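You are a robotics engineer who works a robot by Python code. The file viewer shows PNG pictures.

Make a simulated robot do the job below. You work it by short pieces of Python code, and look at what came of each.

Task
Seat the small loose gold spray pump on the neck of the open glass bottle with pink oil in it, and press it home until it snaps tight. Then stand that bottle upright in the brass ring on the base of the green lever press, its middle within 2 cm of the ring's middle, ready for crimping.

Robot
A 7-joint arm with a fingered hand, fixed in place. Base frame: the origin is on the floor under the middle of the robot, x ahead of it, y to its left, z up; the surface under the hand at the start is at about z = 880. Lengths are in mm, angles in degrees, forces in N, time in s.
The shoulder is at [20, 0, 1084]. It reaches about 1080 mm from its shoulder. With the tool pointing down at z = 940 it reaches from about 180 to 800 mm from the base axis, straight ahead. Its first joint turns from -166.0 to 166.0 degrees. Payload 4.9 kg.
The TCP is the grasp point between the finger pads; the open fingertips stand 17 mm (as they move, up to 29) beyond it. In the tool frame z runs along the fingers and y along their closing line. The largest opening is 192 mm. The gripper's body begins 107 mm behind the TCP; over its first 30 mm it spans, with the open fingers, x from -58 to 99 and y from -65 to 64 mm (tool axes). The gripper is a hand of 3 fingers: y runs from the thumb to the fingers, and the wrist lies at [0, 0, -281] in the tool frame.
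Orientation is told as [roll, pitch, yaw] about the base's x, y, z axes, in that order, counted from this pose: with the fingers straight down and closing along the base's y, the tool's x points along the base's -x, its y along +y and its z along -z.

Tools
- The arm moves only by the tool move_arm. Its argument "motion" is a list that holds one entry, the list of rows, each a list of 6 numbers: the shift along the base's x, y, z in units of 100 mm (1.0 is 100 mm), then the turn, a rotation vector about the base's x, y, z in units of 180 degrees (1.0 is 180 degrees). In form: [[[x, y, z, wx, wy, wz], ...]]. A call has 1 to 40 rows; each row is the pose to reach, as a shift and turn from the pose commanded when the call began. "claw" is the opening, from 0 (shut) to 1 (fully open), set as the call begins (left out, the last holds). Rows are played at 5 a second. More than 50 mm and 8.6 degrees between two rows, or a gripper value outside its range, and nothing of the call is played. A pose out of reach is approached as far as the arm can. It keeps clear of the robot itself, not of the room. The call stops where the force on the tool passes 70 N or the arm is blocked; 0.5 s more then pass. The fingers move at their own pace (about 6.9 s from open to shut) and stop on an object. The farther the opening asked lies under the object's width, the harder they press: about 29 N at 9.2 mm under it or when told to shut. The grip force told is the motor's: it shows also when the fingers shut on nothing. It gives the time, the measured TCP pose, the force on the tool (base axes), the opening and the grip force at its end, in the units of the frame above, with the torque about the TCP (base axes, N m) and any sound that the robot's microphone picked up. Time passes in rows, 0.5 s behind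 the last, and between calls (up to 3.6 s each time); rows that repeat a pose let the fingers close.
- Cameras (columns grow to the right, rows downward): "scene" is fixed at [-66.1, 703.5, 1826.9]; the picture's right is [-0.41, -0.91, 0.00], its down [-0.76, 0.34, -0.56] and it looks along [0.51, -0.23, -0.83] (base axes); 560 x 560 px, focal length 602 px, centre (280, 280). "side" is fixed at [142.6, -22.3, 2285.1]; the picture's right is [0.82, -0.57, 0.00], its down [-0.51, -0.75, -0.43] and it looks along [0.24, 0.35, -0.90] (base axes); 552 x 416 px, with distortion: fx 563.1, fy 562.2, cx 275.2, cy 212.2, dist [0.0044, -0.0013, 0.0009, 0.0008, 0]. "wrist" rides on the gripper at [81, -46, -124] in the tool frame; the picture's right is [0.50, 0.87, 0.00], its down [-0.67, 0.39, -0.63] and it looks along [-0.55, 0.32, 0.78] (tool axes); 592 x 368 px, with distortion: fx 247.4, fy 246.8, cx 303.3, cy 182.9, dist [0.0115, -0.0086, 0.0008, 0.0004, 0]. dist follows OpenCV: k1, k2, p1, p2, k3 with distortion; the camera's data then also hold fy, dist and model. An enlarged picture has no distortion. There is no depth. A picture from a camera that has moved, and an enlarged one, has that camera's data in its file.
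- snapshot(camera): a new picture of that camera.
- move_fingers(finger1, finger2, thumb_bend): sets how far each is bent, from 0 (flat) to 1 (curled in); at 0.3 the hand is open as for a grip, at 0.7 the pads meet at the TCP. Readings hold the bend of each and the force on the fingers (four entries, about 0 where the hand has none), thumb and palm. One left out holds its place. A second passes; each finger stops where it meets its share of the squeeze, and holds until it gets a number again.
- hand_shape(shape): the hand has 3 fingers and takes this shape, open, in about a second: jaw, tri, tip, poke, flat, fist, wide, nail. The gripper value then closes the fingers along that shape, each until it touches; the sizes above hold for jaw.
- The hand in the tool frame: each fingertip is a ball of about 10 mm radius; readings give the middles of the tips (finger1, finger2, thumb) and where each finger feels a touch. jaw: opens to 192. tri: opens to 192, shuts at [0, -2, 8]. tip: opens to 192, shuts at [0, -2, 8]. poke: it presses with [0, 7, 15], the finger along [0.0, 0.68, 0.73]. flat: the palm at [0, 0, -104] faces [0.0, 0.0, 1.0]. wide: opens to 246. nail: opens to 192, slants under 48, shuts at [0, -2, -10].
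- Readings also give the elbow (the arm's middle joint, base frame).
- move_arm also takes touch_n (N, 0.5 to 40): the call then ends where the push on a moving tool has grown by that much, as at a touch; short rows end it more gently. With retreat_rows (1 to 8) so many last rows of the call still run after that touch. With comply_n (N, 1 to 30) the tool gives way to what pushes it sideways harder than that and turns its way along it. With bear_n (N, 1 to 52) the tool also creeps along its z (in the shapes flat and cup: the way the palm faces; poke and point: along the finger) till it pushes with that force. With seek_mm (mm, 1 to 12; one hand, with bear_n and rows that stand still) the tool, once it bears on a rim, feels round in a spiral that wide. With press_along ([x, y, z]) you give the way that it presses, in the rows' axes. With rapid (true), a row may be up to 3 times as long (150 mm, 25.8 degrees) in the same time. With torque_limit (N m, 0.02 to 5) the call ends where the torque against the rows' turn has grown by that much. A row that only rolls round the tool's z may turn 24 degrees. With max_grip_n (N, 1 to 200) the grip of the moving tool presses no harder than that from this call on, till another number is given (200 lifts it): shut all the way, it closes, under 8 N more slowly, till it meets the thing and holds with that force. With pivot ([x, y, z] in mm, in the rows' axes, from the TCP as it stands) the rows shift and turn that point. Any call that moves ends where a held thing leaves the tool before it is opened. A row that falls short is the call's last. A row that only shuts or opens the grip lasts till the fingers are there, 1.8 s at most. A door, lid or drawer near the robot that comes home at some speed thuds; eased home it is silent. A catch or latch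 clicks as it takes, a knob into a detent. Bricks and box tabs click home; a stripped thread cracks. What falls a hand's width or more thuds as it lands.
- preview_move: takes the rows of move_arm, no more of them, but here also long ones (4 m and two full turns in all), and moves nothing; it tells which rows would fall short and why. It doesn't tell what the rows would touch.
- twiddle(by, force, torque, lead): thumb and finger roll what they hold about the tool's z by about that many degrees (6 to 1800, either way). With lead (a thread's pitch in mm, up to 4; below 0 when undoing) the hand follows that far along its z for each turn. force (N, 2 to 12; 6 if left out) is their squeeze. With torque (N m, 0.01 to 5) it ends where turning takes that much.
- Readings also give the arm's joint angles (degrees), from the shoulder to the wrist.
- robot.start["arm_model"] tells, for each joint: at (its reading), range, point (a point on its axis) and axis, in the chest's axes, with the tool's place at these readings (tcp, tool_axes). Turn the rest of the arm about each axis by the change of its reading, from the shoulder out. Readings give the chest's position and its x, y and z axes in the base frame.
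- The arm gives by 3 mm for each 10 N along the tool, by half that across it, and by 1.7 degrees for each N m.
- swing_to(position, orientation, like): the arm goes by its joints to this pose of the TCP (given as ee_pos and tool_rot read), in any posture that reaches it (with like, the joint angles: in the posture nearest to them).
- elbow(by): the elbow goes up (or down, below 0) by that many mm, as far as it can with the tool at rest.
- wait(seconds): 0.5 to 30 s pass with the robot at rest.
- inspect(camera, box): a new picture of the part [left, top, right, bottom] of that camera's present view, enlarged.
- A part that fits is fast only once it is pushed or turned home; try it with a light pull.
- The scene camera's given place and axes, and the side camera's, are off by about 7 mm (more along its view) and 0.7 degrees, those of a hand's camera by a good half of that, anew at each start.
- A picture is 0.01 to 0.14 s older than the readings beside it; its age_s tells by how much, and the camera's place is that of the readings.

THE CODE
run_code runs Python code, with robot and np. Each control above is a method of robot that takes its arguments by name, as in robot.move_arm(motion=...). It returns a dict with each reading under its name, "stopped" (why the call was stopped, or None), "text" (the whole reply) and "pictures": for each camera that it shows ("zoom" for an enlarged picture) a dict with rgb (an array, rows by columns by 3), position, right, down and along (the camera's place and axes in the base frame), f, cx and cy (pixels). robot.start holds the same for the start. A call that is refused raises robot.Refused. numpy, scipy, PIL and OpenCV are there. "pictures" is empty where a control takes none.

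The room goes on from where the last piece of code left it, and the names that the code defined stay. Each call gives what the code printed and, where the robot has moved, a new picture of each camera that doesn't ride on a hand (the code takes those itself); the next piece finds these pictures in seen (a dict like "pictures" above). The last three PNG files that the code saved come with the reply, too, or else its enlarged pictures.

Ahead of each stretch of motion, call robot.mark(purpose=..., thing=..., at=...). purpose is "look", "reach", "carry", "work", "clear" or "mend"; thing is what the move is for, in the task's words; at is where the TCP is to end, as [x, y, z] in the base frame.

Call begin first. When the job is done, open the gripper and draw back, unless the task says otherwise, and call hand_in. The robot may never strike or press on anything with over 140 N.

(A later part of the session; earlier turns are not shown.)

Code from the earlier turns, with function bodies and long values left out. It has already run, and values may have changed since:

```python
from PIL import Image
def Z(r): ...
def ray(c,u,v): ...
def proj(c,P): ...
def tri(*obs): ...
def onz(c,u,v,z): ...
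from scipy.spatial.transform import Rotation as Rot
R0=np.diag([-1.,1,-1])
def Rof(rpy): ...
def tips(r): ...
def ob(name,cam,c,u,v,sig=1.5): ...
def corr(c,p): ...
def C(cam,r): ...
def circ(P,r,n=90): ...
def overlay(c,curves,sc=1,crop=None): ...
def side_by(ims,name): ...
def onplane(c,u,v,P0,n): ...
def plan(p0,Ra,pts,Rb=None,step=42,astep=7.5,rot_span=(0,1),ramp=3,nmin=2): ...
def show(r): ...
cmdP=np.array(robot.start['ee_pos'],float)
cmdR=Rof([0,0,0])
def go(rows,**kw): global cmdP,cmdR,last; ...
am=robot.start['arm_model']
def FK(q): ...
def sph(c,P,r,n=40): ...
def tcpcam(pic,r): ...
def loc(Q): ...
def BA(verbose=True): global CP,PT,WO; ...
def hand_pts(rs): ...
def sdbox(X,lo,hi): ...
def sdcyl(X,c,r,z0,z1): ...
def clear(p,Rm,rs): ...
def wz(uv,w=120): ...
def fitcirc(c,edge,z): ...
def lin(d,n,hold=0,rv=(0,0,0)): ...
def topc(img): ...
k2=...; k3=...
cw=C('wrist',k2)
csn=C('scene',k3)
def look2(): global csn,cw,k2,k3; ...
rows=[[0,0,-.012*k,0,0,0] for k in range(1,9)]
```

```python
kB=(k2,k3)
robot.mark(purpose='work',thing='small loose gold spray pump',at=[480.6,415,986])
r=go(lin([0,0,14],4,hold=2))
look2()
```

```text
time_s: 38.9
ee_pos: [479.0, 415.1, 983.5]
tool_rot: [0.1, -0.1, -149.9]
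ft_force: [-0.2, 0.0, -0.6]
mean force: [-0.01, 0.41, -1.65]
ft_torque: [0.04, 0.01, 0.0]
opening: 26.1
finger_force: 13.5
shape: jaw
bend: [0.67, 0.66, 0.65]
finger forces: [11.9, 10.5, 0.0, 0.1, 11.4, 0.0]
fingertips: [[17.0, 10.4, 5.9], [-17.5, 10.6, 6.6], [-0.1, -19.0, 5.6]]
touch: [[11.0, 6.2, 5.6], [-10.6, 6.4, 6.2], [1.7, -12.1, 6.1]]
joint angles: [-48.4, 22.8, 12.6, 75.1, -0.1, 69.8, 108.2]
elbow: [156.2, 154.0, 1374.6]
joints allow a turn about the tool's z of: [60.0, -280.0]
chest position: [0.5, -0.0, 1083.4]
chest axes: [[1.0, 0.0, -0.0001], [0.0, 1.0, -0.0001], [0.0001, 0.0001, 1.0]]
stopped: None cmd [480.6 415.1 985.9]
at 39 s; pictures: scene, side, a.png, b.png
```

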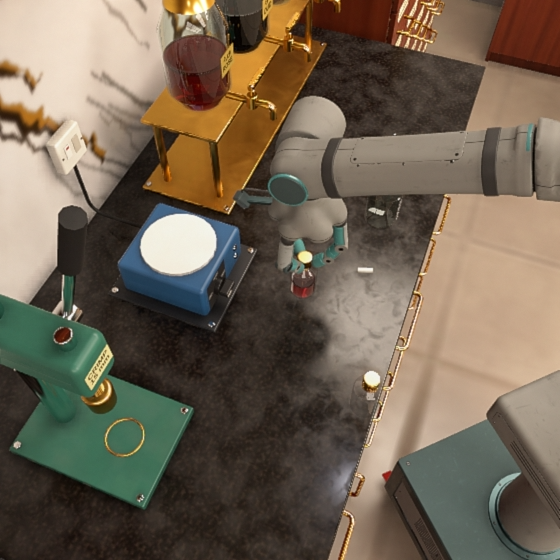

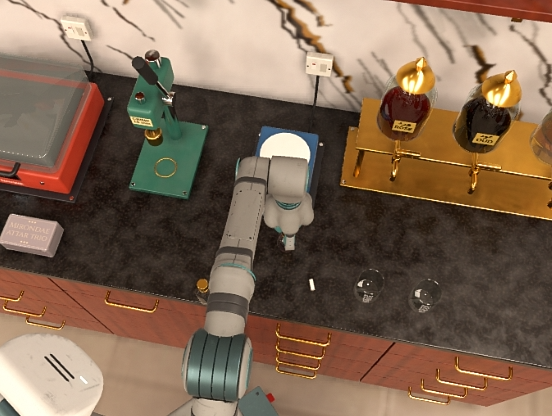

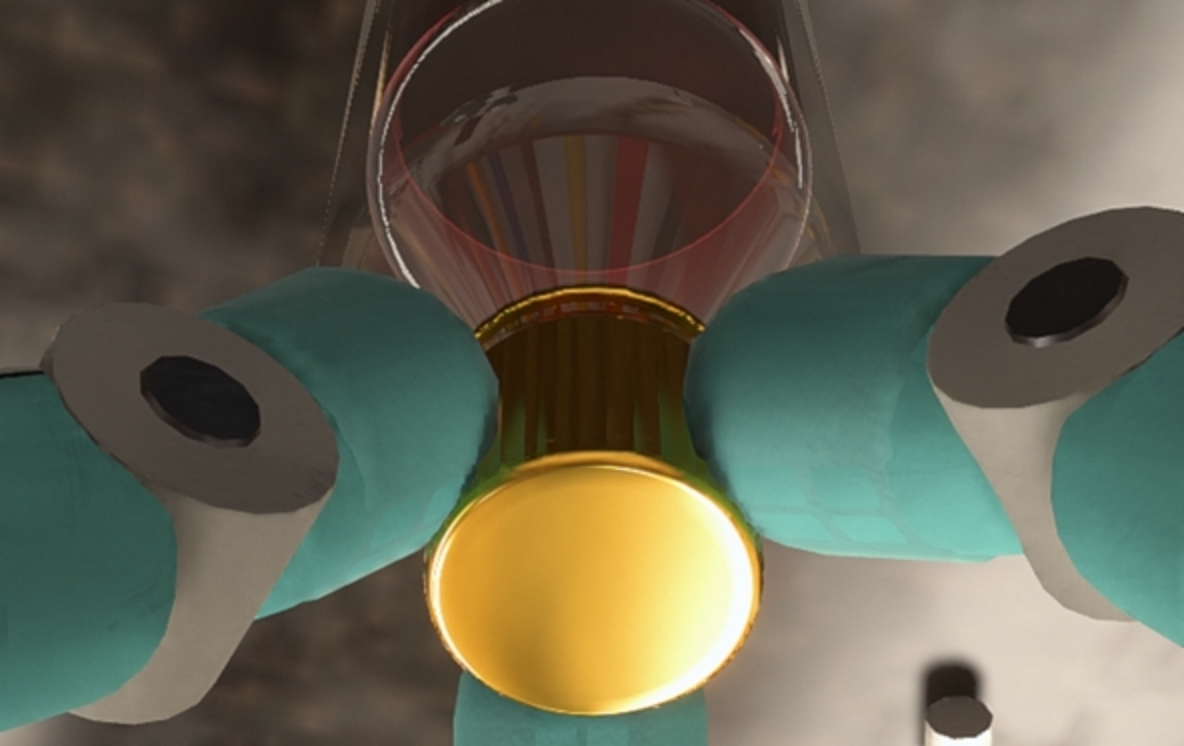

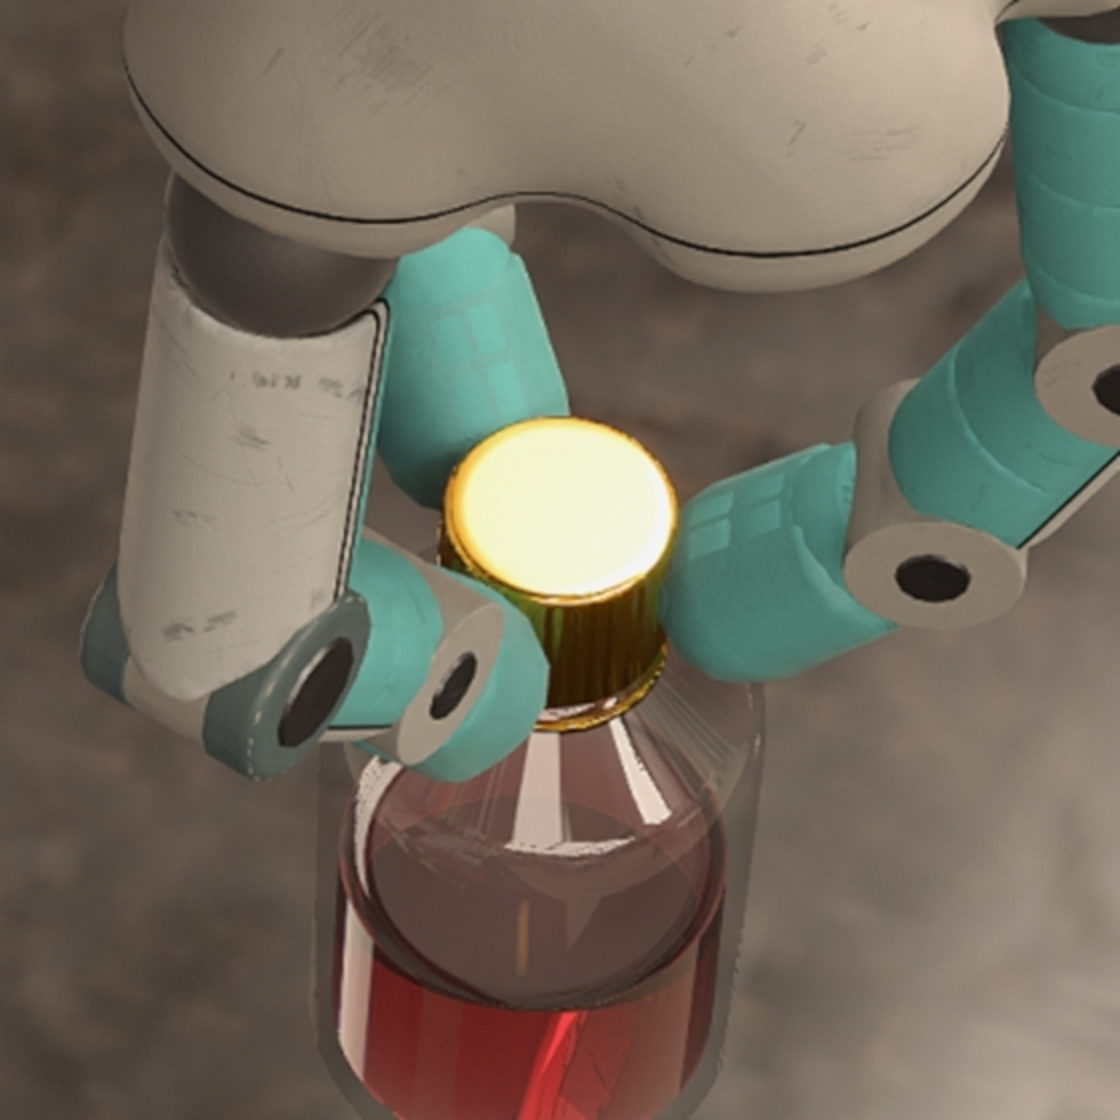

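```python
robot.mark(purpose='work',thing='glass bottle with pink oil',at=[480.6,415,980])
r=go(lin([0,0,-6],3,hold=1))
robot.mark(purpose='clear',thing='small loose gold spray pump',at=[480.6,415,980])
r=robot.move_fingers(finger1=0.6,finger2=0.6,thumb_bend=0.44);show(r)
look2()
def Rtilt(psi,th):
    p,t=np.radians([psi,th]);z=np.array([np.sin(t)*np.cos(p),np.sin(t)*np.sin(p),-np.cos(t)]);x=np.array([np.cos(t)*np.cos(p),np.cos(t)*np.sin(p),np.sin(t)])
    return np.stack([x,np.cross(z,x),z],1)
GT=np.array([0,-24.,7.5]);NECKTOP=982
B0=np.array([480.6,413.5,922.]);Rg=Rtilt(35,60);pg=B0-Rg@GT;print(pg)
rowsG=plan(cmdP,cmdR,[cmdP+cmdR[:,1]*30,pg+Rg[:,1]*4+[0,0,25],pg+Rg[:,1]*2],Rg,step=10,astep=5,rot_span=(.12,.95))
def pose(q): return cmdP+np.array(q[:3])*100,Rot.from_rotvec(np.array(q[3:])*180,degrees=True).as_matrix()@cmdR
for q in rowsG: print(pose(q)[0].round(0),clear(*pose(q),[34,34,72]))
show(robot.preview_move(motion=[rowsG]))
for psi in(45,55):
  for dz in(0,15):
    Rr=Rtilt(psi,60);pr=np.array([*PT['ring'][:2],894+43+dz])-Rr@GT;print(psi,dz,clear(pr,Rr,[20,20,57]),clear(pr,Rr,[34,34,72]))
```

```text
time_s: 40.0
ee_pos: [479.3, 413.7, 978.3]
tool_rot: [0.1, 0.0, -149.9]
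ft_force: [-0.2, 0.1, 0.5]
ft_torque: [0.06, 0.0, -0.01]
opening: 25.7
finger_force: 13.9
shape: jaw
bend: [0.67, 0.66, 0.65]
finger forces: [11.8, 10.4, 0.1, 0.0, 10.7, 0.0]
fingertips: [[17.5, 8.1, 6.1], [-16.8, 9.5, 5.4], [-0.1, -19.0, 5.6]]
touch: [[10.8, 5.7, 6.7], [-10.9, 7.1, 5.3], [1.6, -11.6, 5.1]]
joint angles: [-48.4, 22.9, 12.8, 75.3, -0.1, 69.2, 108.2]
elbow: [156.8, 156.8, 1374.6]
joints allow a turn about the tool's z of: [60.0, -280.0]
chest position: [0.4, -0.0, 1083.4]
chest axes: [[1.0, 0.0, 0.0], [0.0, 1.0, -0.0001], [0.0, 0.0001, 1.0]]
stopped: None cmd [480.6 415.1 979.9]
time_s: 41.2
ee_pos: [479.3, 413.5, 977.8]
tool_rot: [0.1, -0.1, -149.9]
ft_force: [0.0, -0.4, -0.2]
mean force: [0.09, 0.0, 0.4]
ft_torque: [0.0, 0.01, -0.05]
opening: 55.1
finger_force: 0.1
shape: fingers
bend: [0.6, 0.6, 0.56]
finger forces: [0.1, 0.1, 0.0, 0.0, 0.0, 0.0]
fingertips: [[29.7, 16.7, 6.9], [-29.1, 15.4, 6.7], [-0.3, -46.7, 9.6]]
joint angles: [-48.4, 22.9, 12.8, 75.3, -0.1, 69.1, 108.2]
elbow: [160.2, 156.3, 1371.8]
chest position: [0.5, -0.0, 1083.4]
chest axes: [[1.0, 0.0, -0.0001], [0.0, 1.0, -0.0001], [0.0001, 0.0001, 1.0]]
[489.04528587 390.1148627  925.75      ]
[482. 412. 980.] {'bottle': 11.4}
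[485. 407. 979.] {'bottle': 15.2}
[488. 403. 979.] {'bottle': 16.6, 'table': 78.3}
[490. 398. 978.] {'bottle': 16.3, 'table': 74.7}
[492. 394. 975.] {'bottle': 16.6, 'table': 70.3}
[493. 391. 972.] {'bottle': 17.0, 'table': 64.9}
[494. 388. 968.] {'bottle': 12.8, 'table': 58.3}
[493. 388. 963.] {'bottle': 10.3, 'table': 51.4}
[493. 388. 958.] {'bottle': 8.9, 'table': 44.6}
[492. 388. 953.] {'bottle': 8.7, 'table': 38.0}
[492. 388. 948.] {'bottle': 9.0, 'table': 31.5}
[491. 388. 943.] {'bottle': 9.3, 'table': 23.5}
[491. 388. 938.] {'bottle': 9.7, 'table': 14.8}
[491. 388. 933.] {'bottle': 10.0, 'table': 6.2}
[490. 388. 929.] {'bottle': 10.3, 'table': 0.6}
[490. 388. 926.] {'bottle': 10.6, 'table': -2.6}
would fall short: row 13, 14, 15, 16 (row 13: joint 3, 7 at its end (1 is at the shoulder); short by 3.0 mm and 3.0 degrees; another posture of the arm reaches the last pose)
fingertips at the last pose, as now bent (base frame): [[516.0, 386.0, 946.0], [491.0, 370.0, 896.0], [469.0, 432.0, 920.0]]
45 0 {'table': 21.4, 'die': 32.6, 'head': 40.6, 'pbase': 5.4} {'table': 12.4, 'die': 32.9, 'head': 40.6, 'pbase': -3.6}
45 15 {'table': 36.4, 'die': 26.2, 'head': 29.9, 'pbase': 20.4} {'table': 27.4, 'die': 26.3, 'head': 29.9, 'pbase': 11.4}
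55 0 {'table': 21.4, 'die': 32.6, 'head': 42.4, 'pbase': 5.4} {'table': 12.4, 'die': 32.9, 'head': 42.4, 'pbase': -3.6}
55 15 {'table': 36.4, 'die': 26.2, 'head': 31.9, 'pbase': 20.4} {'table': 27.4, 'die': 26.3, 'head': 31.9, 'pbase': 11.4}
at 41 s; pictures: scene, side, a.png, b.png
```

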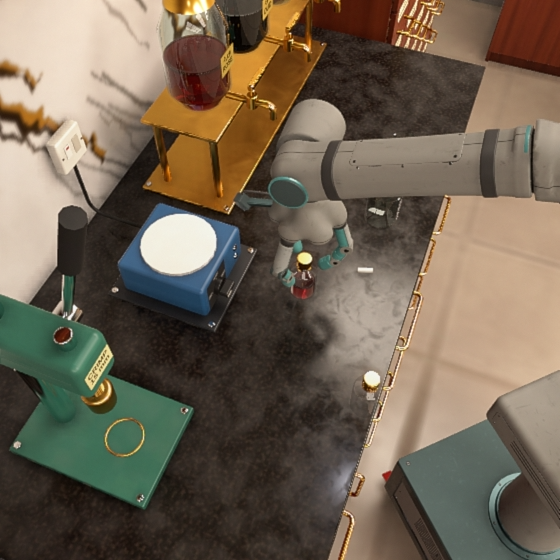

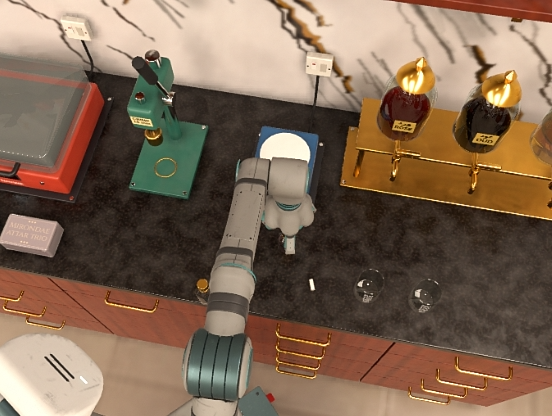

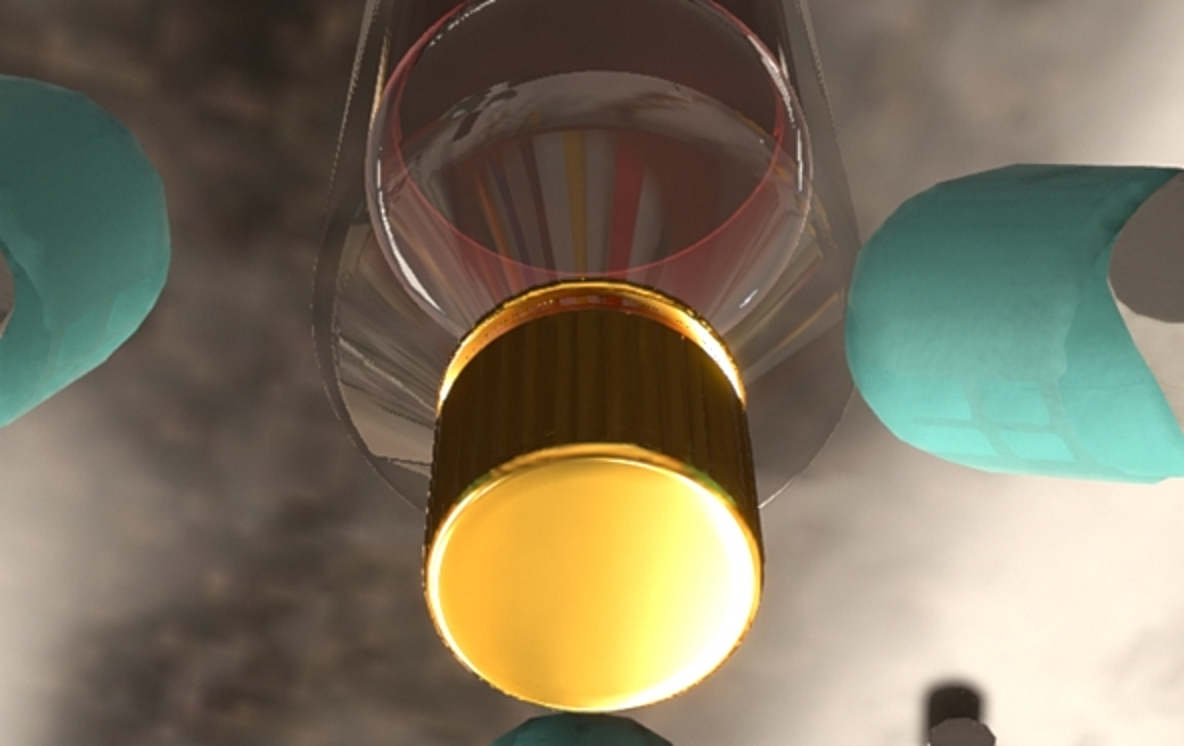

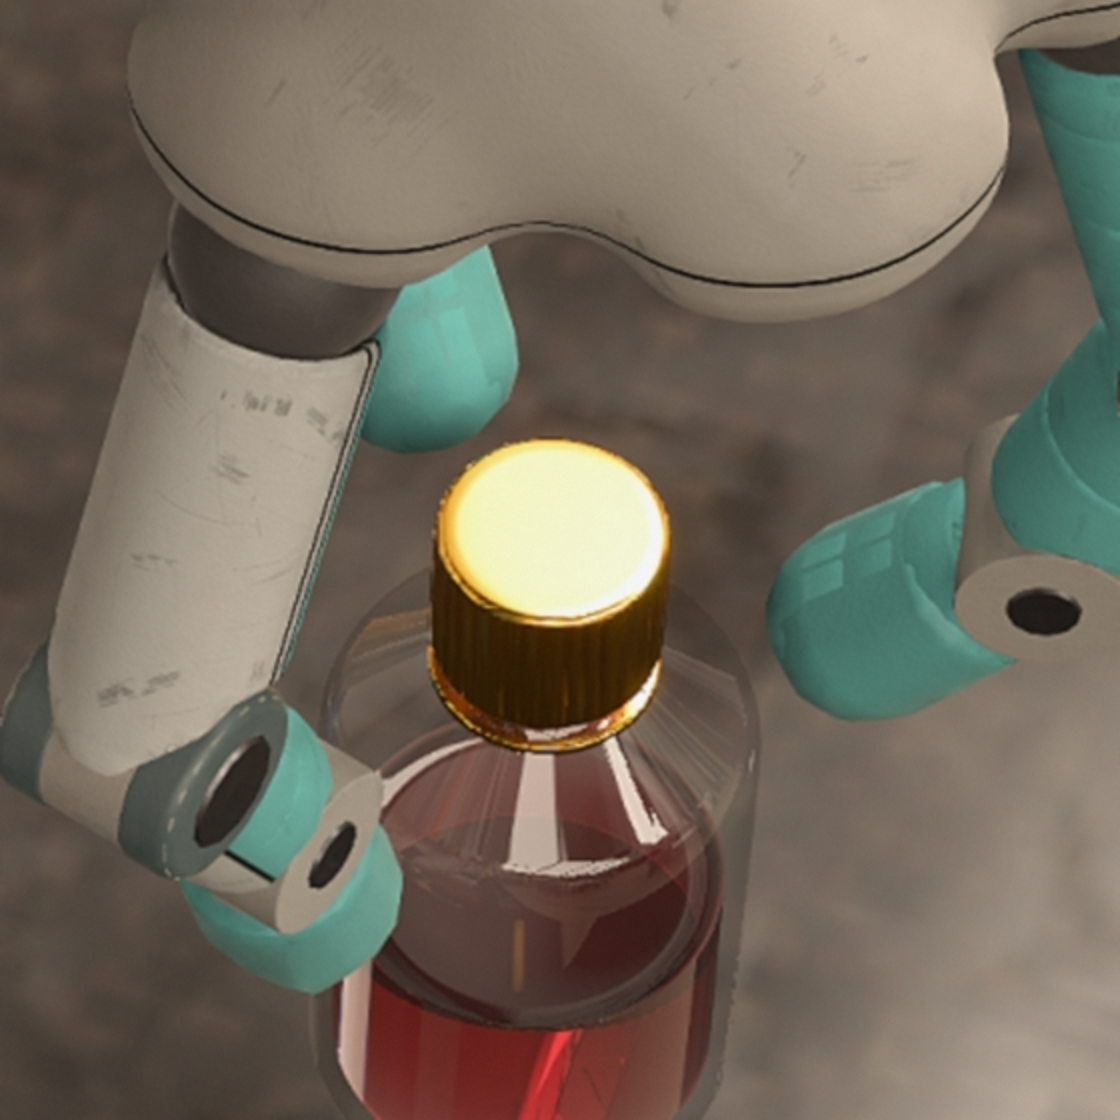

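```python
pt_=tri((cw,594/2,583/2),(csn,552/2,532/2));print(pt_,tcpcam(k2,r))
for th in(45,50,55):
    for rf in (20,25):
        Rg=Rtilt(46,th);pg=B0-Rg@GT;Rr=Rtilt(50,th);pr=np.array([*PT['ring'][:2],894+43+12])-Rr@GT
        print(th,rf,clear(pg,Rg,[rf,rf,72]),clear(pr,Rr,[rf,rf,57]))
for psi,th in((46,50),(46,55),(42,50),(50,50),(55,50)):
    Rg=Rtilt(psi,th);pg=B0-Rg@GT
    rowsG=plan(cmdP,cmdR,[cmdP+cmdR[:,1]*30,pg+Rg[:,1]*4+[0,0,25],pg+Rg[:,1]*2],Rg,step=10,astep=5,rot_span=(.12,.95))
    print(psi,th,robot.preview_move(motion=[rowsG])['text'])
```

```text
(array([479.5, 414.1, 980.8]), [0.3, 0.3]) [478.30497852 415.66273056 978.50236127]
45 20 {'bottle': 1.3, 'table': 17.5} {'table': 44.5, 'die': -2.6, 'head': -0.7, 'pbase': 28.5}
45 25 {'bottle': 4.7, 'table': 14.9} {'table': 41.9, 'die': -2.6, 'head': -0.7, 'pbase': 25.9}
50 20 {'bottle': 0.9, 'table': 13.9} {'table': 40.9, 'die': 9.2, 'head': 8.0, 'pbase': 24.9}
50 25 {'bottle': 4.2, 'table': 11.0} {'table': 38.0, 'die': 9.2, 'head': 8.0, 'pbase': 22.0}
55 20 {'bottle': 0.6, 'table': 10.0} {'table': 37.0, 'die': 21.2, 'head': 20.0, 'pbase': 21.0}
55 25 {'bottle': 3.7, 'table': 7.0} {'table': 34.0, 'die': 21.2, 'head': 20.0, 'pbase': 18.0}
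46 50 every row is in reach
fingertips at the last pose, as now bent (base frame): [[523.0, 396.0, 943.0], [496.0, 370.0, 899.0], [466.0, 429.0, 919.0]]
46 55 every row is in reach
fingertips at the last pose, as now bent (base frame): [[522.0, 395.0, 945.0], [498.0, 372.0, 897.0], [466.0, 429.0, 920.0]]
42 50 every row is in reach
fingertips at the last pose, as now bent (base frame): [[522.0, 393.0, 943.0], [493.0, 369.0, 899.0], [467.0, 430.0, 919.0]]
50 50 every row is in reach
fingertips at the last pose, as now bent (base frame): [[524.0, 399.0, 943.0], [499.0, 371.0, 899.0], [465.0, 428.0, 919.0]]
55 50 every row is in reach
fingertips at the last pose, as now bent (base frame): [[525.0, 403.0, 943.0], [503.0, 373.0, 899.0], [463.0, 427.0, 919.0]]
at 41 s; pictures: scene, side
```

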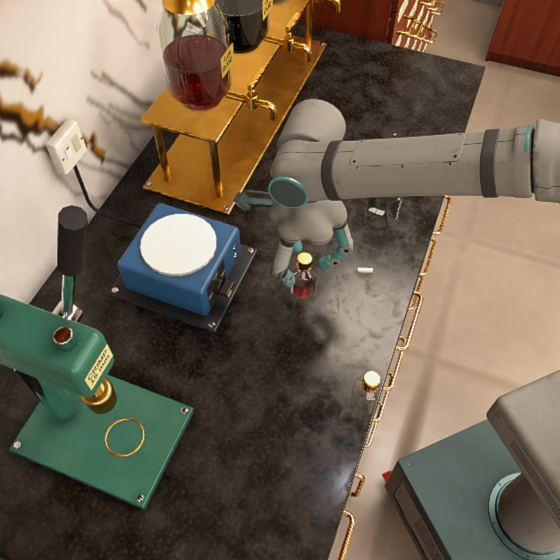

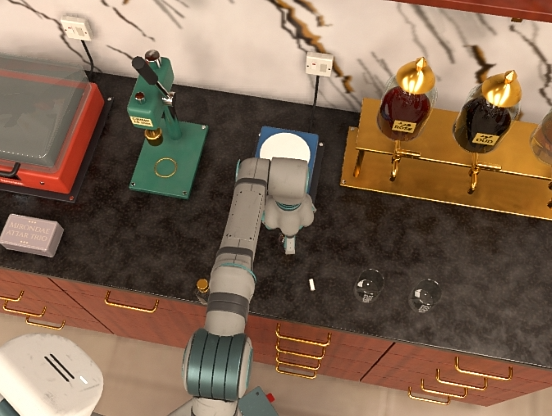

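```python
B0=np.array([480.3,413.6,922.]);Rg=Rtilt(46,55);pg=B0-Rg@GT
def rel(p,Rm): return [*((np.array(p)-cmdP)/100).tolist(),*(Rot.from_matrix(Rm@cmdR.T).as_rotvec(degrees=True)/180).tolist()]
rowsG=plan(cmdP,cmdR,[cmdP+cmdR[:,1]*26,pg+Rg[:,1]*4+[0,0,30],pg+Rg[:,1]*4+[0,0,10]],Rg,step=10,astep=5,rot_span=(.12,.97))
G=PT['ring']
def FKR(q):
    M=np.eye(4)
    for a0,a,p,ax in zip(am['at'],q,am['point'],am['axis']):
        Rm=Rot.from_rotvec(np.array(ax)*np.radians(a-a0)).as_matrix();H=np.eye(4);H[:3,:3]=Rm;H[:3,3]=np.array(p)-Rm@p;M=M@H
    return (M@np.r_[am['tcp'],1])[:3]+robot.start['chest position'],M[:3,:3]@R0
def simik(q,rows):
    q=np.array(q,float);out=[];prev=np.zeros(6)
    for row in rows:
        for t in np.linspace(0,1,9)[1:]:
            p,Rm=pose(prev+(np.array(row)-prev)*t)
            for it in range(3):
                def err(q):
                    a,b=FKR(q);return np.r_[(p-a)/300,Rot.from_matrix(Rm@b.T).as_rotvec()]
                e=err(q);J=np.stack([(e-err(q+np.eye(7)[i]*.01))/np.radians(.01) for i in range(7)],1)
                q=q+np.degrees(J.T@np.linalg.solve(J@J.T+1e-4*np.eye(6),e))
        prev=np.array(row);out.append(q.round(0))
    return np.array(out)
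for psi in(50,60,71):
    Rr=Rtilt(psi,55);f=np.array([np.cos(np.radians(psi)),np.sin(np.radians(psi)),0]);pr=np.array([G[0],G[1],937.])-Rr@GT
    Rm_=Rtilt((46+psi)/2,55)
    allr=rowsG+[rel(pg,Rg),rel(pg+[0,0,60],Rg),rel((pg+pr-f*120)/2+[0,0,60],Rm_),rel(pr-f*120+[0,0,20],Rr),rel(pr+[0,0,12],Rr),rel(pr,Rr),rel(pr-f*120+[0,0,30],Rr)]
    print(psi,robot.preview_move(motion=[allr])['text'].split('\n')[0],clear(pr+[0,0,12],Rr,[20,20,57]))
    print(simik(r['joint angles'],allr)[[6,9,12,-8,-7,-6,-5,-4,-3,-2,-1]])
for q in rowsG: print(pose(q)[0].round(0),clear(*pose(q),[34,34,72]))
```

```text
50 every row is in reach {'table': 37.0, 'die': 21.2, 'head': 20.0, 'pbase': 21.0}
[[-47.   3.  21.  99.  -4.  34. 103.]
 [-47.  -5.  27. 109. -10.  12. 105.]
 [-45. -43.  82.  90. -28.  -1. 118.]
 [-44. -53.  96.  85. -26.  -3. 115.]
 [-45. -57. 102.  82. -25.  -2. 115.]
 [-45. -46.  78.  94. -28.  -2. 117.]
 [-67. -71. 121.  62. -47.  21. 147.]
 [-83. -30. 119.  25. -61.  30. 167.]
 [-77.   8.  91.  15. -58.  26. 162.]
 [-77.   9.  92.  14. -60.  25. 163.]
 [-83. -31. 119.  25. -59.  31. 166.]]
60 every row is in reach {'table': 37.0, 'die': 21.2, 'head': 21.2, 'pbase': 21.0}
[[-47.   3.  21.  99.  -4.  34. 103.]
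 [-47.  -5.  27. 109. -10.  12. 105.]
 [-45. -43.  82.  90. -28.  -1. 118.]
 [-44. -53.  96.  85. -26.  -3. 115.]
 [-45. -57. 102.  82. -25.  -2. 115.]
 [-45. -46.  78.  94. -28.  -2. 117.]
 [-64. -63. 111.  67. -40.  14. 135.]
 [-77. -37. 118.  35. -53.  17. 151.]
 [-74.   5.  88.  22. -48.  15. 145.]
 [-74.   6.  90.  20. -50.  15. 147.]
 [-77. -38. 117.  35. -50.  18. 149.]]
71 every row is in reach {'table': 37.0, 'die': 21.2, 'head': 21.0, 'pbase': 21.0}
[[-47.   3.  21.  99.  -4.  34. 103.]
 [-47.  -5.  27. 109. -10.  12. 105.]
 [-45. -43.  82.  90. -28.  -1. 118.]
 [-44. -53.  96.  85. -26.  -3. 115.]
 [-45. -57. 102.  82. -25.  -2. 115.]
 [-45. -46.  78.  94. -28.  -2. 117.]
 [-60. -43.  86.  81. -29.   2. 120.]
 [-71. -23.  84.  64. -32.  -0. 122.]
 [-71.  14.  53.  58. -37.  -0. 127.]
 [-71.  14.  57.  55. -36.  -0. 126.]
 [-71. -22.  80.  67. -32.  -0. 122.]]
[482. 412. 980.] {'bottle': 11.4}
[485. 408. 980.] {'bottle': 14.6}
[487. 404. 979.] {'bottle': 15.7, 'table': 78.0}
[490. 400. 978.] {'bottle': 15.2, 'table': 74.5}
[492. 396. 976.] {'bottle': 15.1, 'table': 70.5}
[494. 393. 973.] {'bottle': 15.4, 'table': 65.5}
[495. 391. 969.] {'bottle': 15.5, 'table': 59.5}
[495. 391. 965.] {'bottle': 13.5, 'table': 53.1}
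[496. 390. 960.] {'bottle': 11.1, 'table': 46.9}
[496. 390. 956.] {'bottle': 9.6, 'table': 40.8}
[496. 390. 951.] {'bottle': 9.0, 'table': 34.9}
[496. 390. 946.] {'bottle': 8.9, 'table': 27.7}
[496. 390. 942.] {'bottle': 8.9, 'table': 19.8}
[496. 390. 939.] {'bottle': 9.0, 'table': 14.5}
[496. 390. 936.] {'bottle': 9.0, 'table': 11.5}
at 41 s; pictures: scene, side
```

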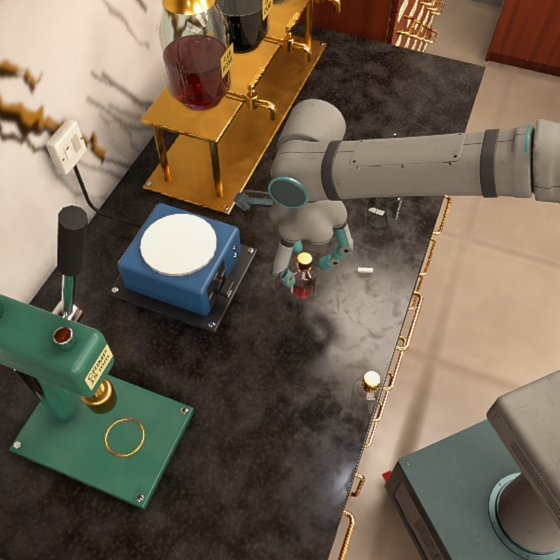

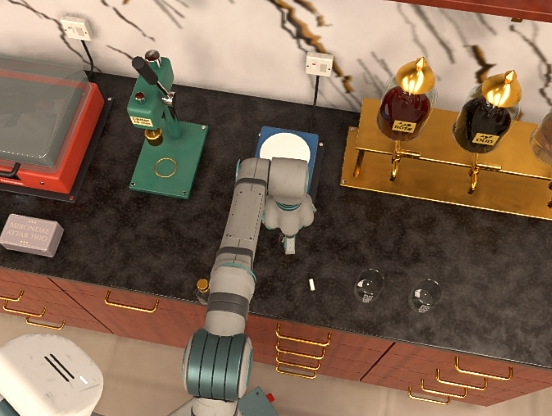

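```python
def psi_plane(p):
    d=np.array(p)[:2]-[20.4,0];return np.degrees(np.arctan2(d[1],d[0])+np.arcsin(68.3/np.linalg.norm(d)))
def tcp_for(B,th,gt=None):
    gt=GT if gt is None else gt
    p=np.array(B,float)
    for i in range(6): Rm=Rtilt(psi_plane(p),th);p=np.array(B)-Rm@gt
    return p,Rm
ss=lambda x:(lambda t:t*t*(3-2*t))(np.clip(x,0,1))
pg,Rg=tcp_for(B0,55);ppre,Rpre=tcp_for(B0+[0,0,9],55,GT-[0,4.5,0])
roll0=Rot.from_matrix(Rtilt(psi_plane(cmdP),0).T@cmdR).as_rotvec(degrees=True);print(roll0)
n=19;rowsG=[]
for k in range(1,n+1):
    t=k/n;p=cmdP.copy();p[:2]+=(ppre-cmdP)[:2]*ss(t/.6);p[2]+=(ppre-cmdP)[2]*ss((t-.2)/.8)
    Rm=Rtilt(psi_plane(p),55*ss(t))@Rot.from_rotvec(roll0*(1-ss(t/.5)),degrees=True).as_matrix()
    rowsG.append(rel(p,Rm))
print([min(clear(*pose(q),[33.5,33.5,min(72,55+3*i)]).values()) for i,q in enumerate(rowsG)])
print(simik(r['joint angles'],rowsG)[-3:]);pv=robot.preview_move(motion=[rowsG]);print(pv['text'])
r=robot.wait(seconds=0.5);print(r['bend'],r['fingertips'])
if r['bend'][2]<0.54 and 'every row' in pv['text']:
    robot.mark(purpose='reach',thing='glass bottle with pink oil',at=pg.round(0).tolist())
    r=go(rowsG)
    wf=robot.snapshot(camera='wrist');c=C('wrist',wf);print(tcpcam(wf,r))
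    bot=lambda B,z0:[circ([B[0],B[1],z0],24,40),circ([B[0],B[1],z0+64],24.3,40),circ([B[0],B[1],z0+101.5],12.6,30)]
    Image.fromarray(overlay(c,bot(B0,879),2)).save('a.png')
    k3=robot.inspect(camera='scene',box=[255,220,395,360]);Image.fromarray(Z(k3)['rgb']).resize((840,840),Image.BICUBIC).save('b.png')
    k4=robot.inspect(camera='side',box=[235,205,345,288]);Image.fromarray(Z(k4)['rgb']).resize((1104,834),Image.BICUBIC).save('c.png')
```

```text
[ 0.03155135 -0.19833809 18.07757254]
[9.5, 10.3, 11.7, 13.8, 13.7, 13.4, 13.6, 14.5, 15.5, 11.8, 9.3, 8.6, 8.5, 8.5, 8.5, 8.5, 8.5, 8.5, 8.5]
[[-46.  -7.  33. 116.   0. -14.  90.]
 [-46.  -7.  34. 116.   0. -17.  90.]
 [-46.  -7.  34. 116.   0. -18.  90.]]
every row is in reach
fingertips at the last pose, as now bent (base frame): [[523.0, 393.0, 954.0], [499.0, 370.0, 906.0], [467.0, 428.0, 929.0]]
[0.6, 0.6, 0.49] [[29.7, 16.4, 7.1], [-29.1, 15.4, 6.7], [0.3, -63.1, 10.1]]
time_s: 46.0
ee_pos: [494.6, 389.0, 935.3]
tool_rot: [-0.5, 55.2, -135.0]
ft_force: [-0.4, 0.4, 0.0]
ft_torque: [-0.03, -0.01, -0.01]
opening: 78.3
finger_force: 0.2
shape: fingers
bend: [0.6, 0.6, 0.44]
finger forces: [0.0, 0.0, 0.1, 0.0, 0.0, 0.1]
fingertips: [[30.6, 18.1, 7.9], [-29.1, 15.4, 6.7], [-0.1, -71.4, 7.9]]
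joint angles: [-45.7, -8.0, 35.0, 115.6, 0.2, -17.9, 90.2]
elbow: [85.9, 65.8, 1405.7]
joints allow a turn about the tool's z of: [80.0, -260.0]
chest position: [0.4, -0.0, 1083.4]
chest axes: [[1.0, 0.0, 0.0], [0.0, 1.0, -0.0001], [0.0, 0.0001, 1.0]]
stopped: None cmd [496.4 389.3 935.3]
[494.32541928 389.35502665 934.40412459]
at 46 s; pictures: scene, side, a.png, b.png, c.png
```

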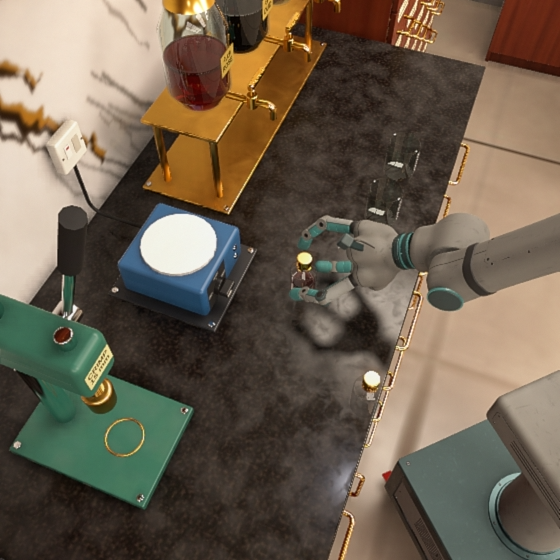

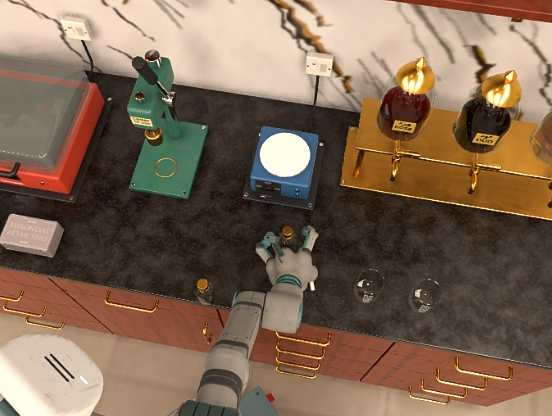

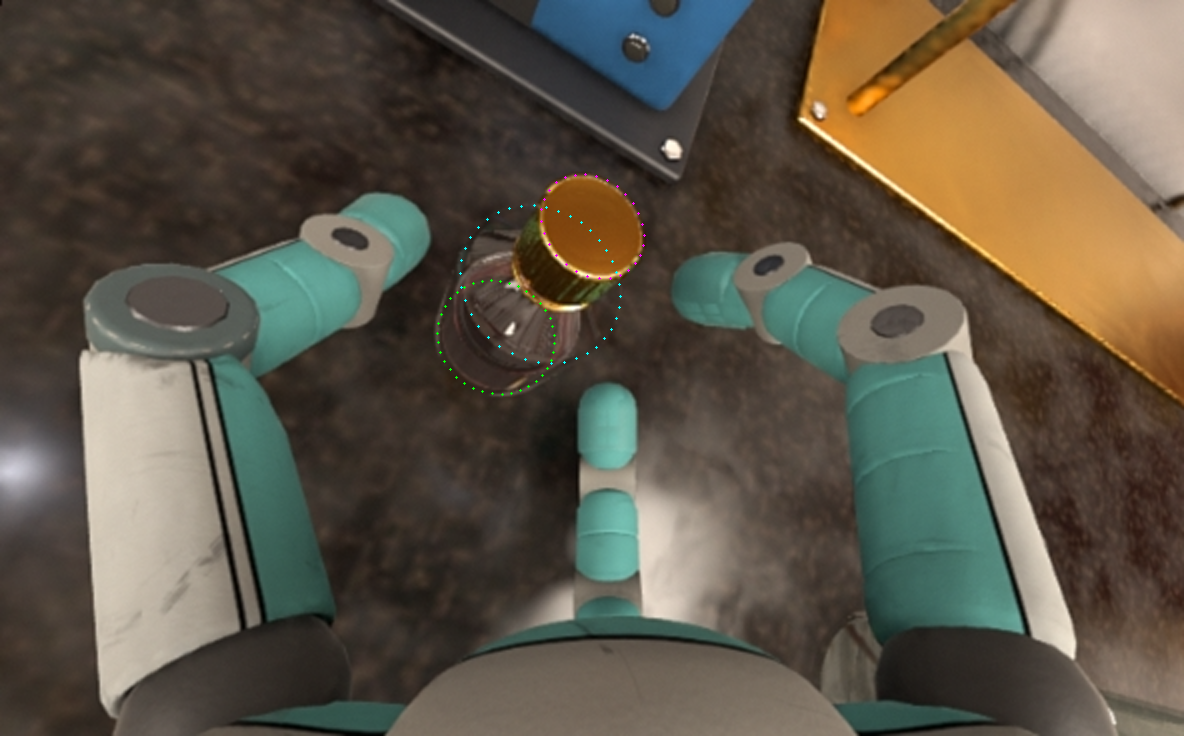

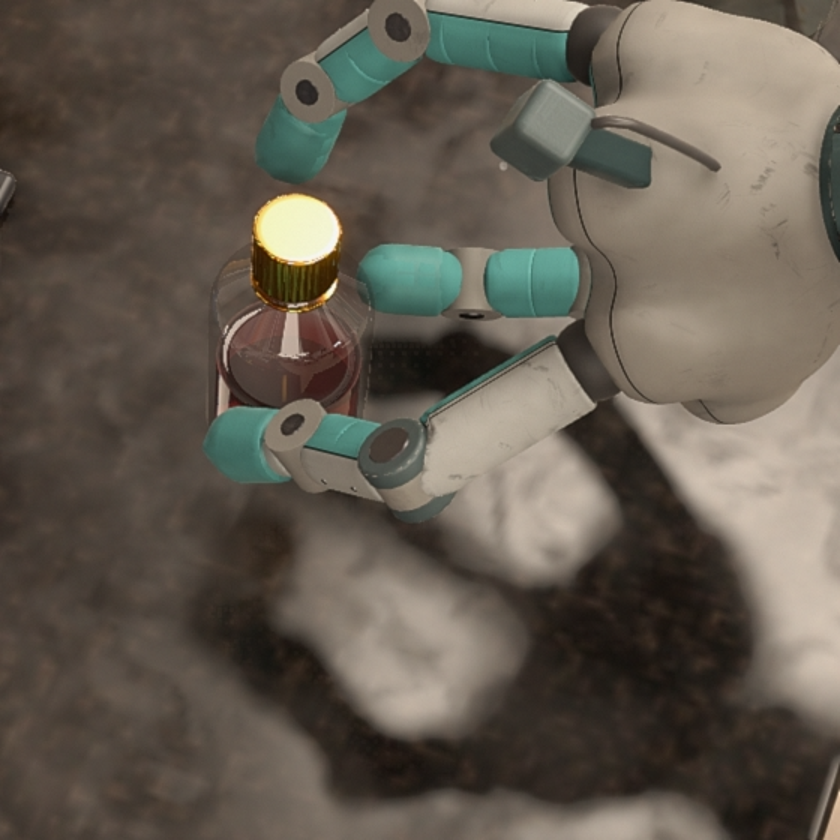

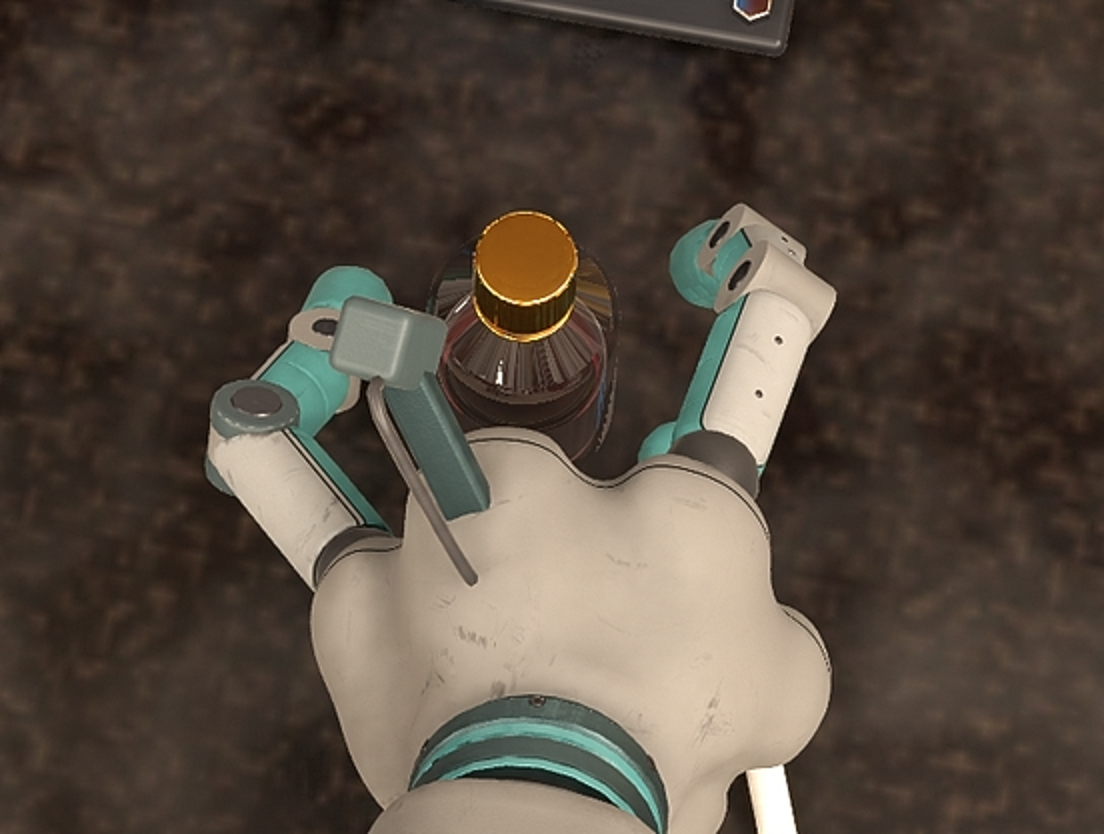

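```python
robot.mark(purpose='reach',thing='glass bottle with pink oil',at=pg.round(0).tolist())
r=robot.move_fingers(finger1=0.66,finger2=0.66,thumb_bend=0.472);print(r['bend'],r['fingertips'],r['finger forces'])
d=-cmdR[:,1]*4.3+[0.3,0.3,-9]
r=go(lin(d,3))
r=robot.move_fingers(finger1=0.668,finger2=0.668,thumb_bend=0.526);show(r)
def look3(boxs=[265,230,365,330],boxd=[245,210,329,273]):
    global k2,k3,k4
    k2=robot.inspect(camera='wrist',box=[150,70,410,232]);Image.fromarray(Z(k2)['rgb']).resize((1184,746),Image.BICUBIC).save('a.png')
    k3=robot.inspect(camera='scene',box=boxs);Image.fromarray(Z(k3)['rgb']).resize((840,840),Image.BICUBIC).save('b.png')
    k4=robot.inspect(camera='side',box=boxd);Image.fromarray(Z(k4)['rgb']).resize((1104,834),Image.BICUBIC).save('c.png')
look3()
```

```text
[0.65, 0.66, 0.47] [[18.1, 9.3, 9.0], [-17.7, 10.7, 7.7], [-0.1, -65.1, 7.6]] [0.0, 0.1, 0.1, 0.1, 0.0, 0.0]
time_s: 48.1
ee_pos: [491.5, 391.9, 924.2]
tool_rot: [-0.5, 55.1, -134.9]
ft_force: [-0.5, -0.9, 0.0]
ft_torque: [0.06, 0.03, 0.0]
opening: 61.9
finger_force: 0.1
shape: fingers
bend: [0.66, 0.66, 0.47]
finger forces: [0.0, 0.0, 0.0, 0.0, 0.1, 0.0]
fingertips: [[17.5, 10.3, 7.8], [-17.7, 10.7, 7.7], [-0.1, -65.1, 7.6]]
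joint angles: [-46.4, -6.9, 35.7, 115.0, 1.9, -19.1, 89.0]
elbow: [88.0, 72.6, 1403.2]
joints allow a turn about the tool's z of: [80.0, -260.0]
chest position: [0.4, -0.0, 1083.4]
chest axes: [[1.0, 0.0, 0.0], [0.0, 1.0, -0.0001], [0.0, 0.0001, 1.0]]
stopped: None cmd [493.6 392.6 926.3]
time_s: 49.4
ee_pos: [491.6, 391.9, 924.1]
tool_rot: [-0.4, 55.1, -134.9]
ft_force: [0.9, 0.2, 0.9]
mean force: [-0.1, 0.1, 0.13]
ft_torque: [-0.09, -0.03, 0.01]
opening: 50.2
finger_force: 6.2
shape: fingers
bend: [0.66, 0.66, 0.52]
finger forces: [3.6, 2.1, 0.1, 0.0, 5.8, 0.0]
fingertips: [[17.3, 10.1, 7.9], [-16.4, 11.2, 6.8], [0.2, -51.6, 6.4]]
touch: [[16.1, 2.8, 5.8], [-14.9, 2.9, 9.0], [0.4, -43.7, 7.1]]
joint angles: [-46.4, -6.9, 35.7, 115.0, 1.9, -19.1, 88.9]
elbow: [88.0, 72.6, 1403.2]
chest position: [0.4, -0.0, 1083.4]
chest axes: [[1.0, 0.0, 0.0], [0.0, 1.0, -0.0001], [0.0, 0.0001, 1.0]]
at 49 s; pictures: scene, side, a.png, b.png, c.png
```

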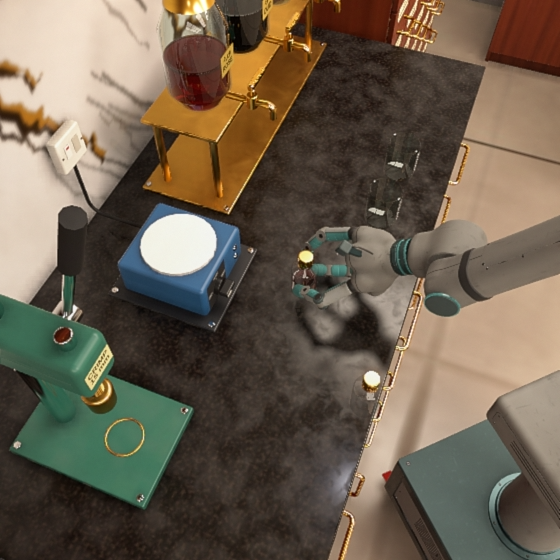

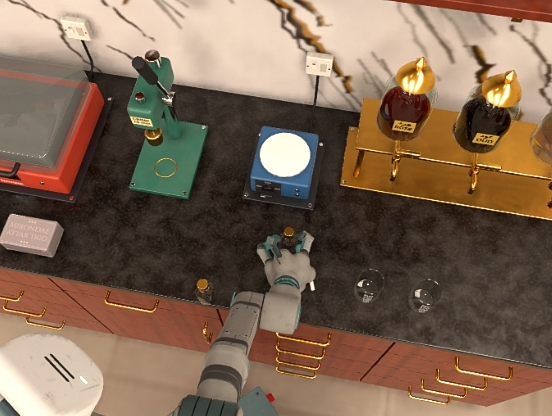

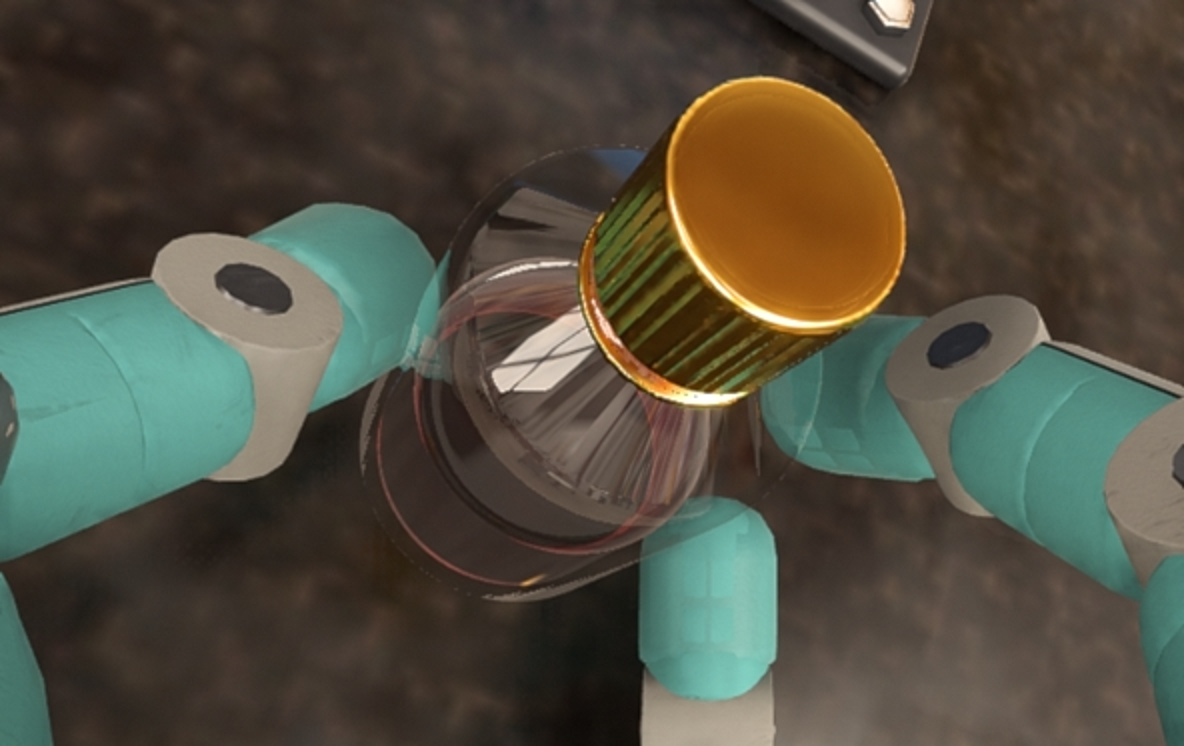

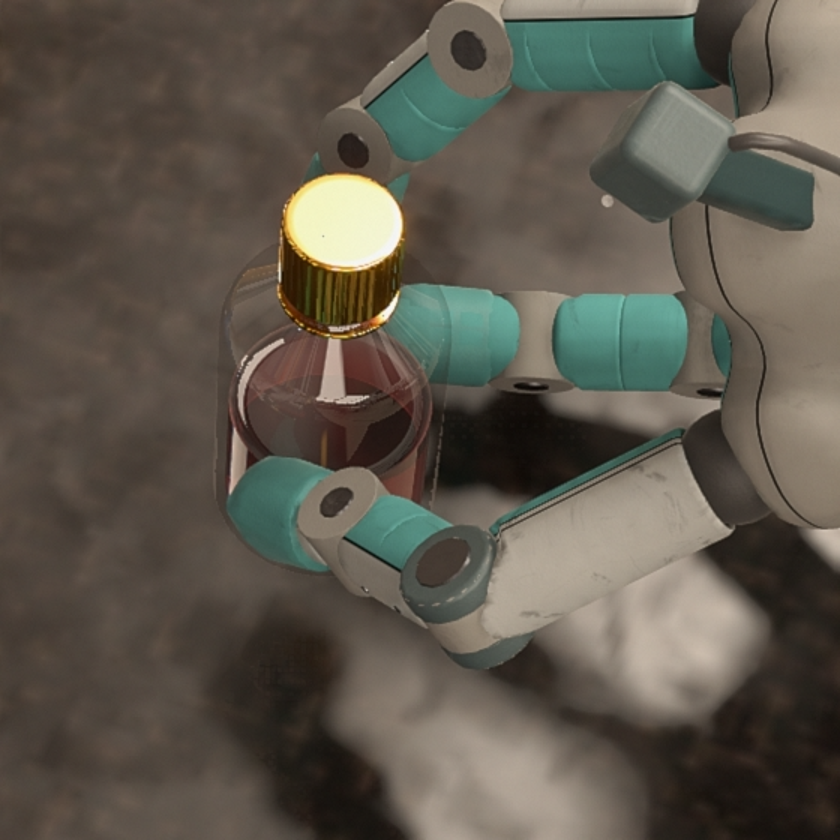

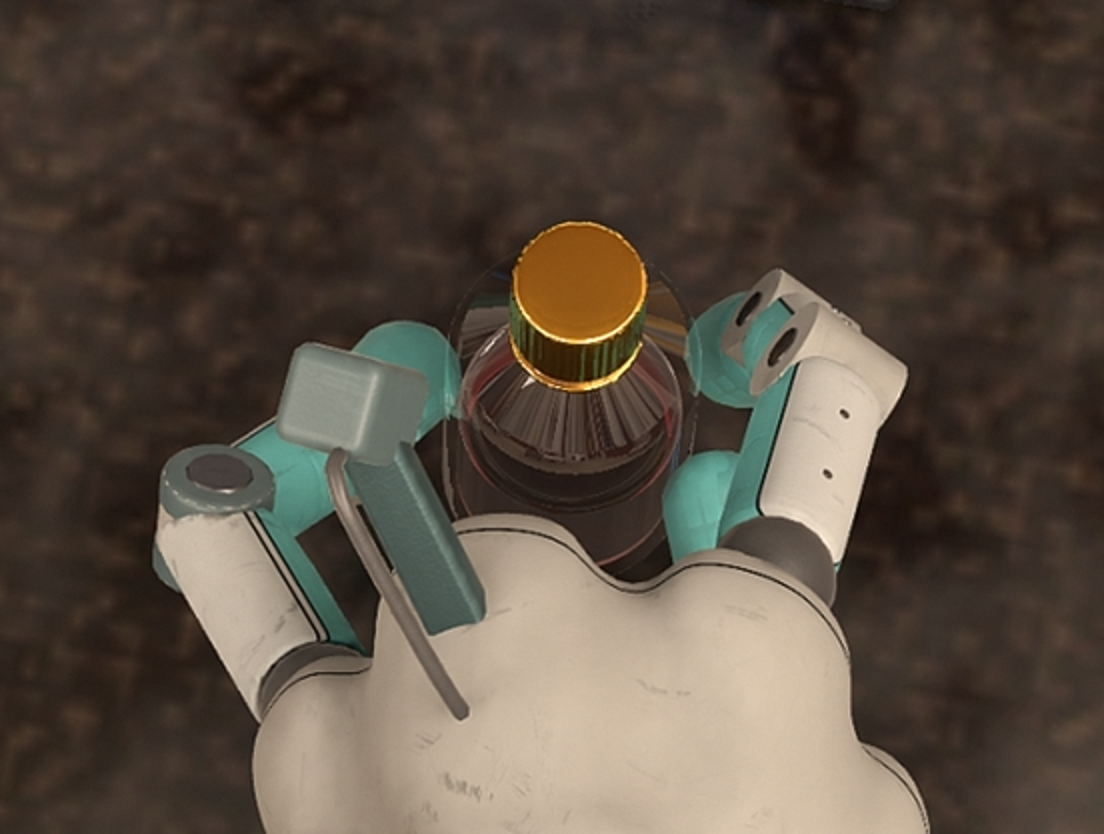

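```python
r=robot.move_fingers(finger1=0.672,finger2=0.672,thumb_bend=0.536);show(r)
look3();rS=r
cw=C('wrist',k2);tc=tcpcam(k2,r);print(tc)
```

```text
time_s: 50.3
ee_pos: [492.3, 392.4, 924.3]
tool_rot: [-0.5, 55.2, -135.0]
ft_force: [-0.8, 0.6, 1.6]
mean force: [0.0, 0.04, 0.61]
ft_torque: [0.01, 0.03, 0.02]
opening: 49.6
finger_force: 9.3
shape: fingers
bend: [0.65, 0.66, 0.54]
finger forces: [5.2, 4.0, 0.1, 0.0, 9.4, 0.0]
fingertips: [[17.8, 10.5, 10.1], [-15.7, 10.5, 9.0], [-0.7, -50.8, 9.3]]
touch: [[15.5, 3.8, 8.9], [-13.0, 3.9, 12.4], [-0.4, -44.7, 8.8]]
joint angles: [-46.4, -6.9, 35.7, 115.1, 1.8, -19.1, 89.1]
elbow: [90.0, 74.2, 1400.9]
chest position: [0.4, -0.0, 1083.4]
chest axes: [[1.0, 0.0, 0.0], [0.0, 1.0, -0.0001], [0.0, 0.0001, 1.0]]
[490.92541928 392.65502665 923.60412459]
at 50 s; pictures: scene, side, a.png, b.png, c.png
```

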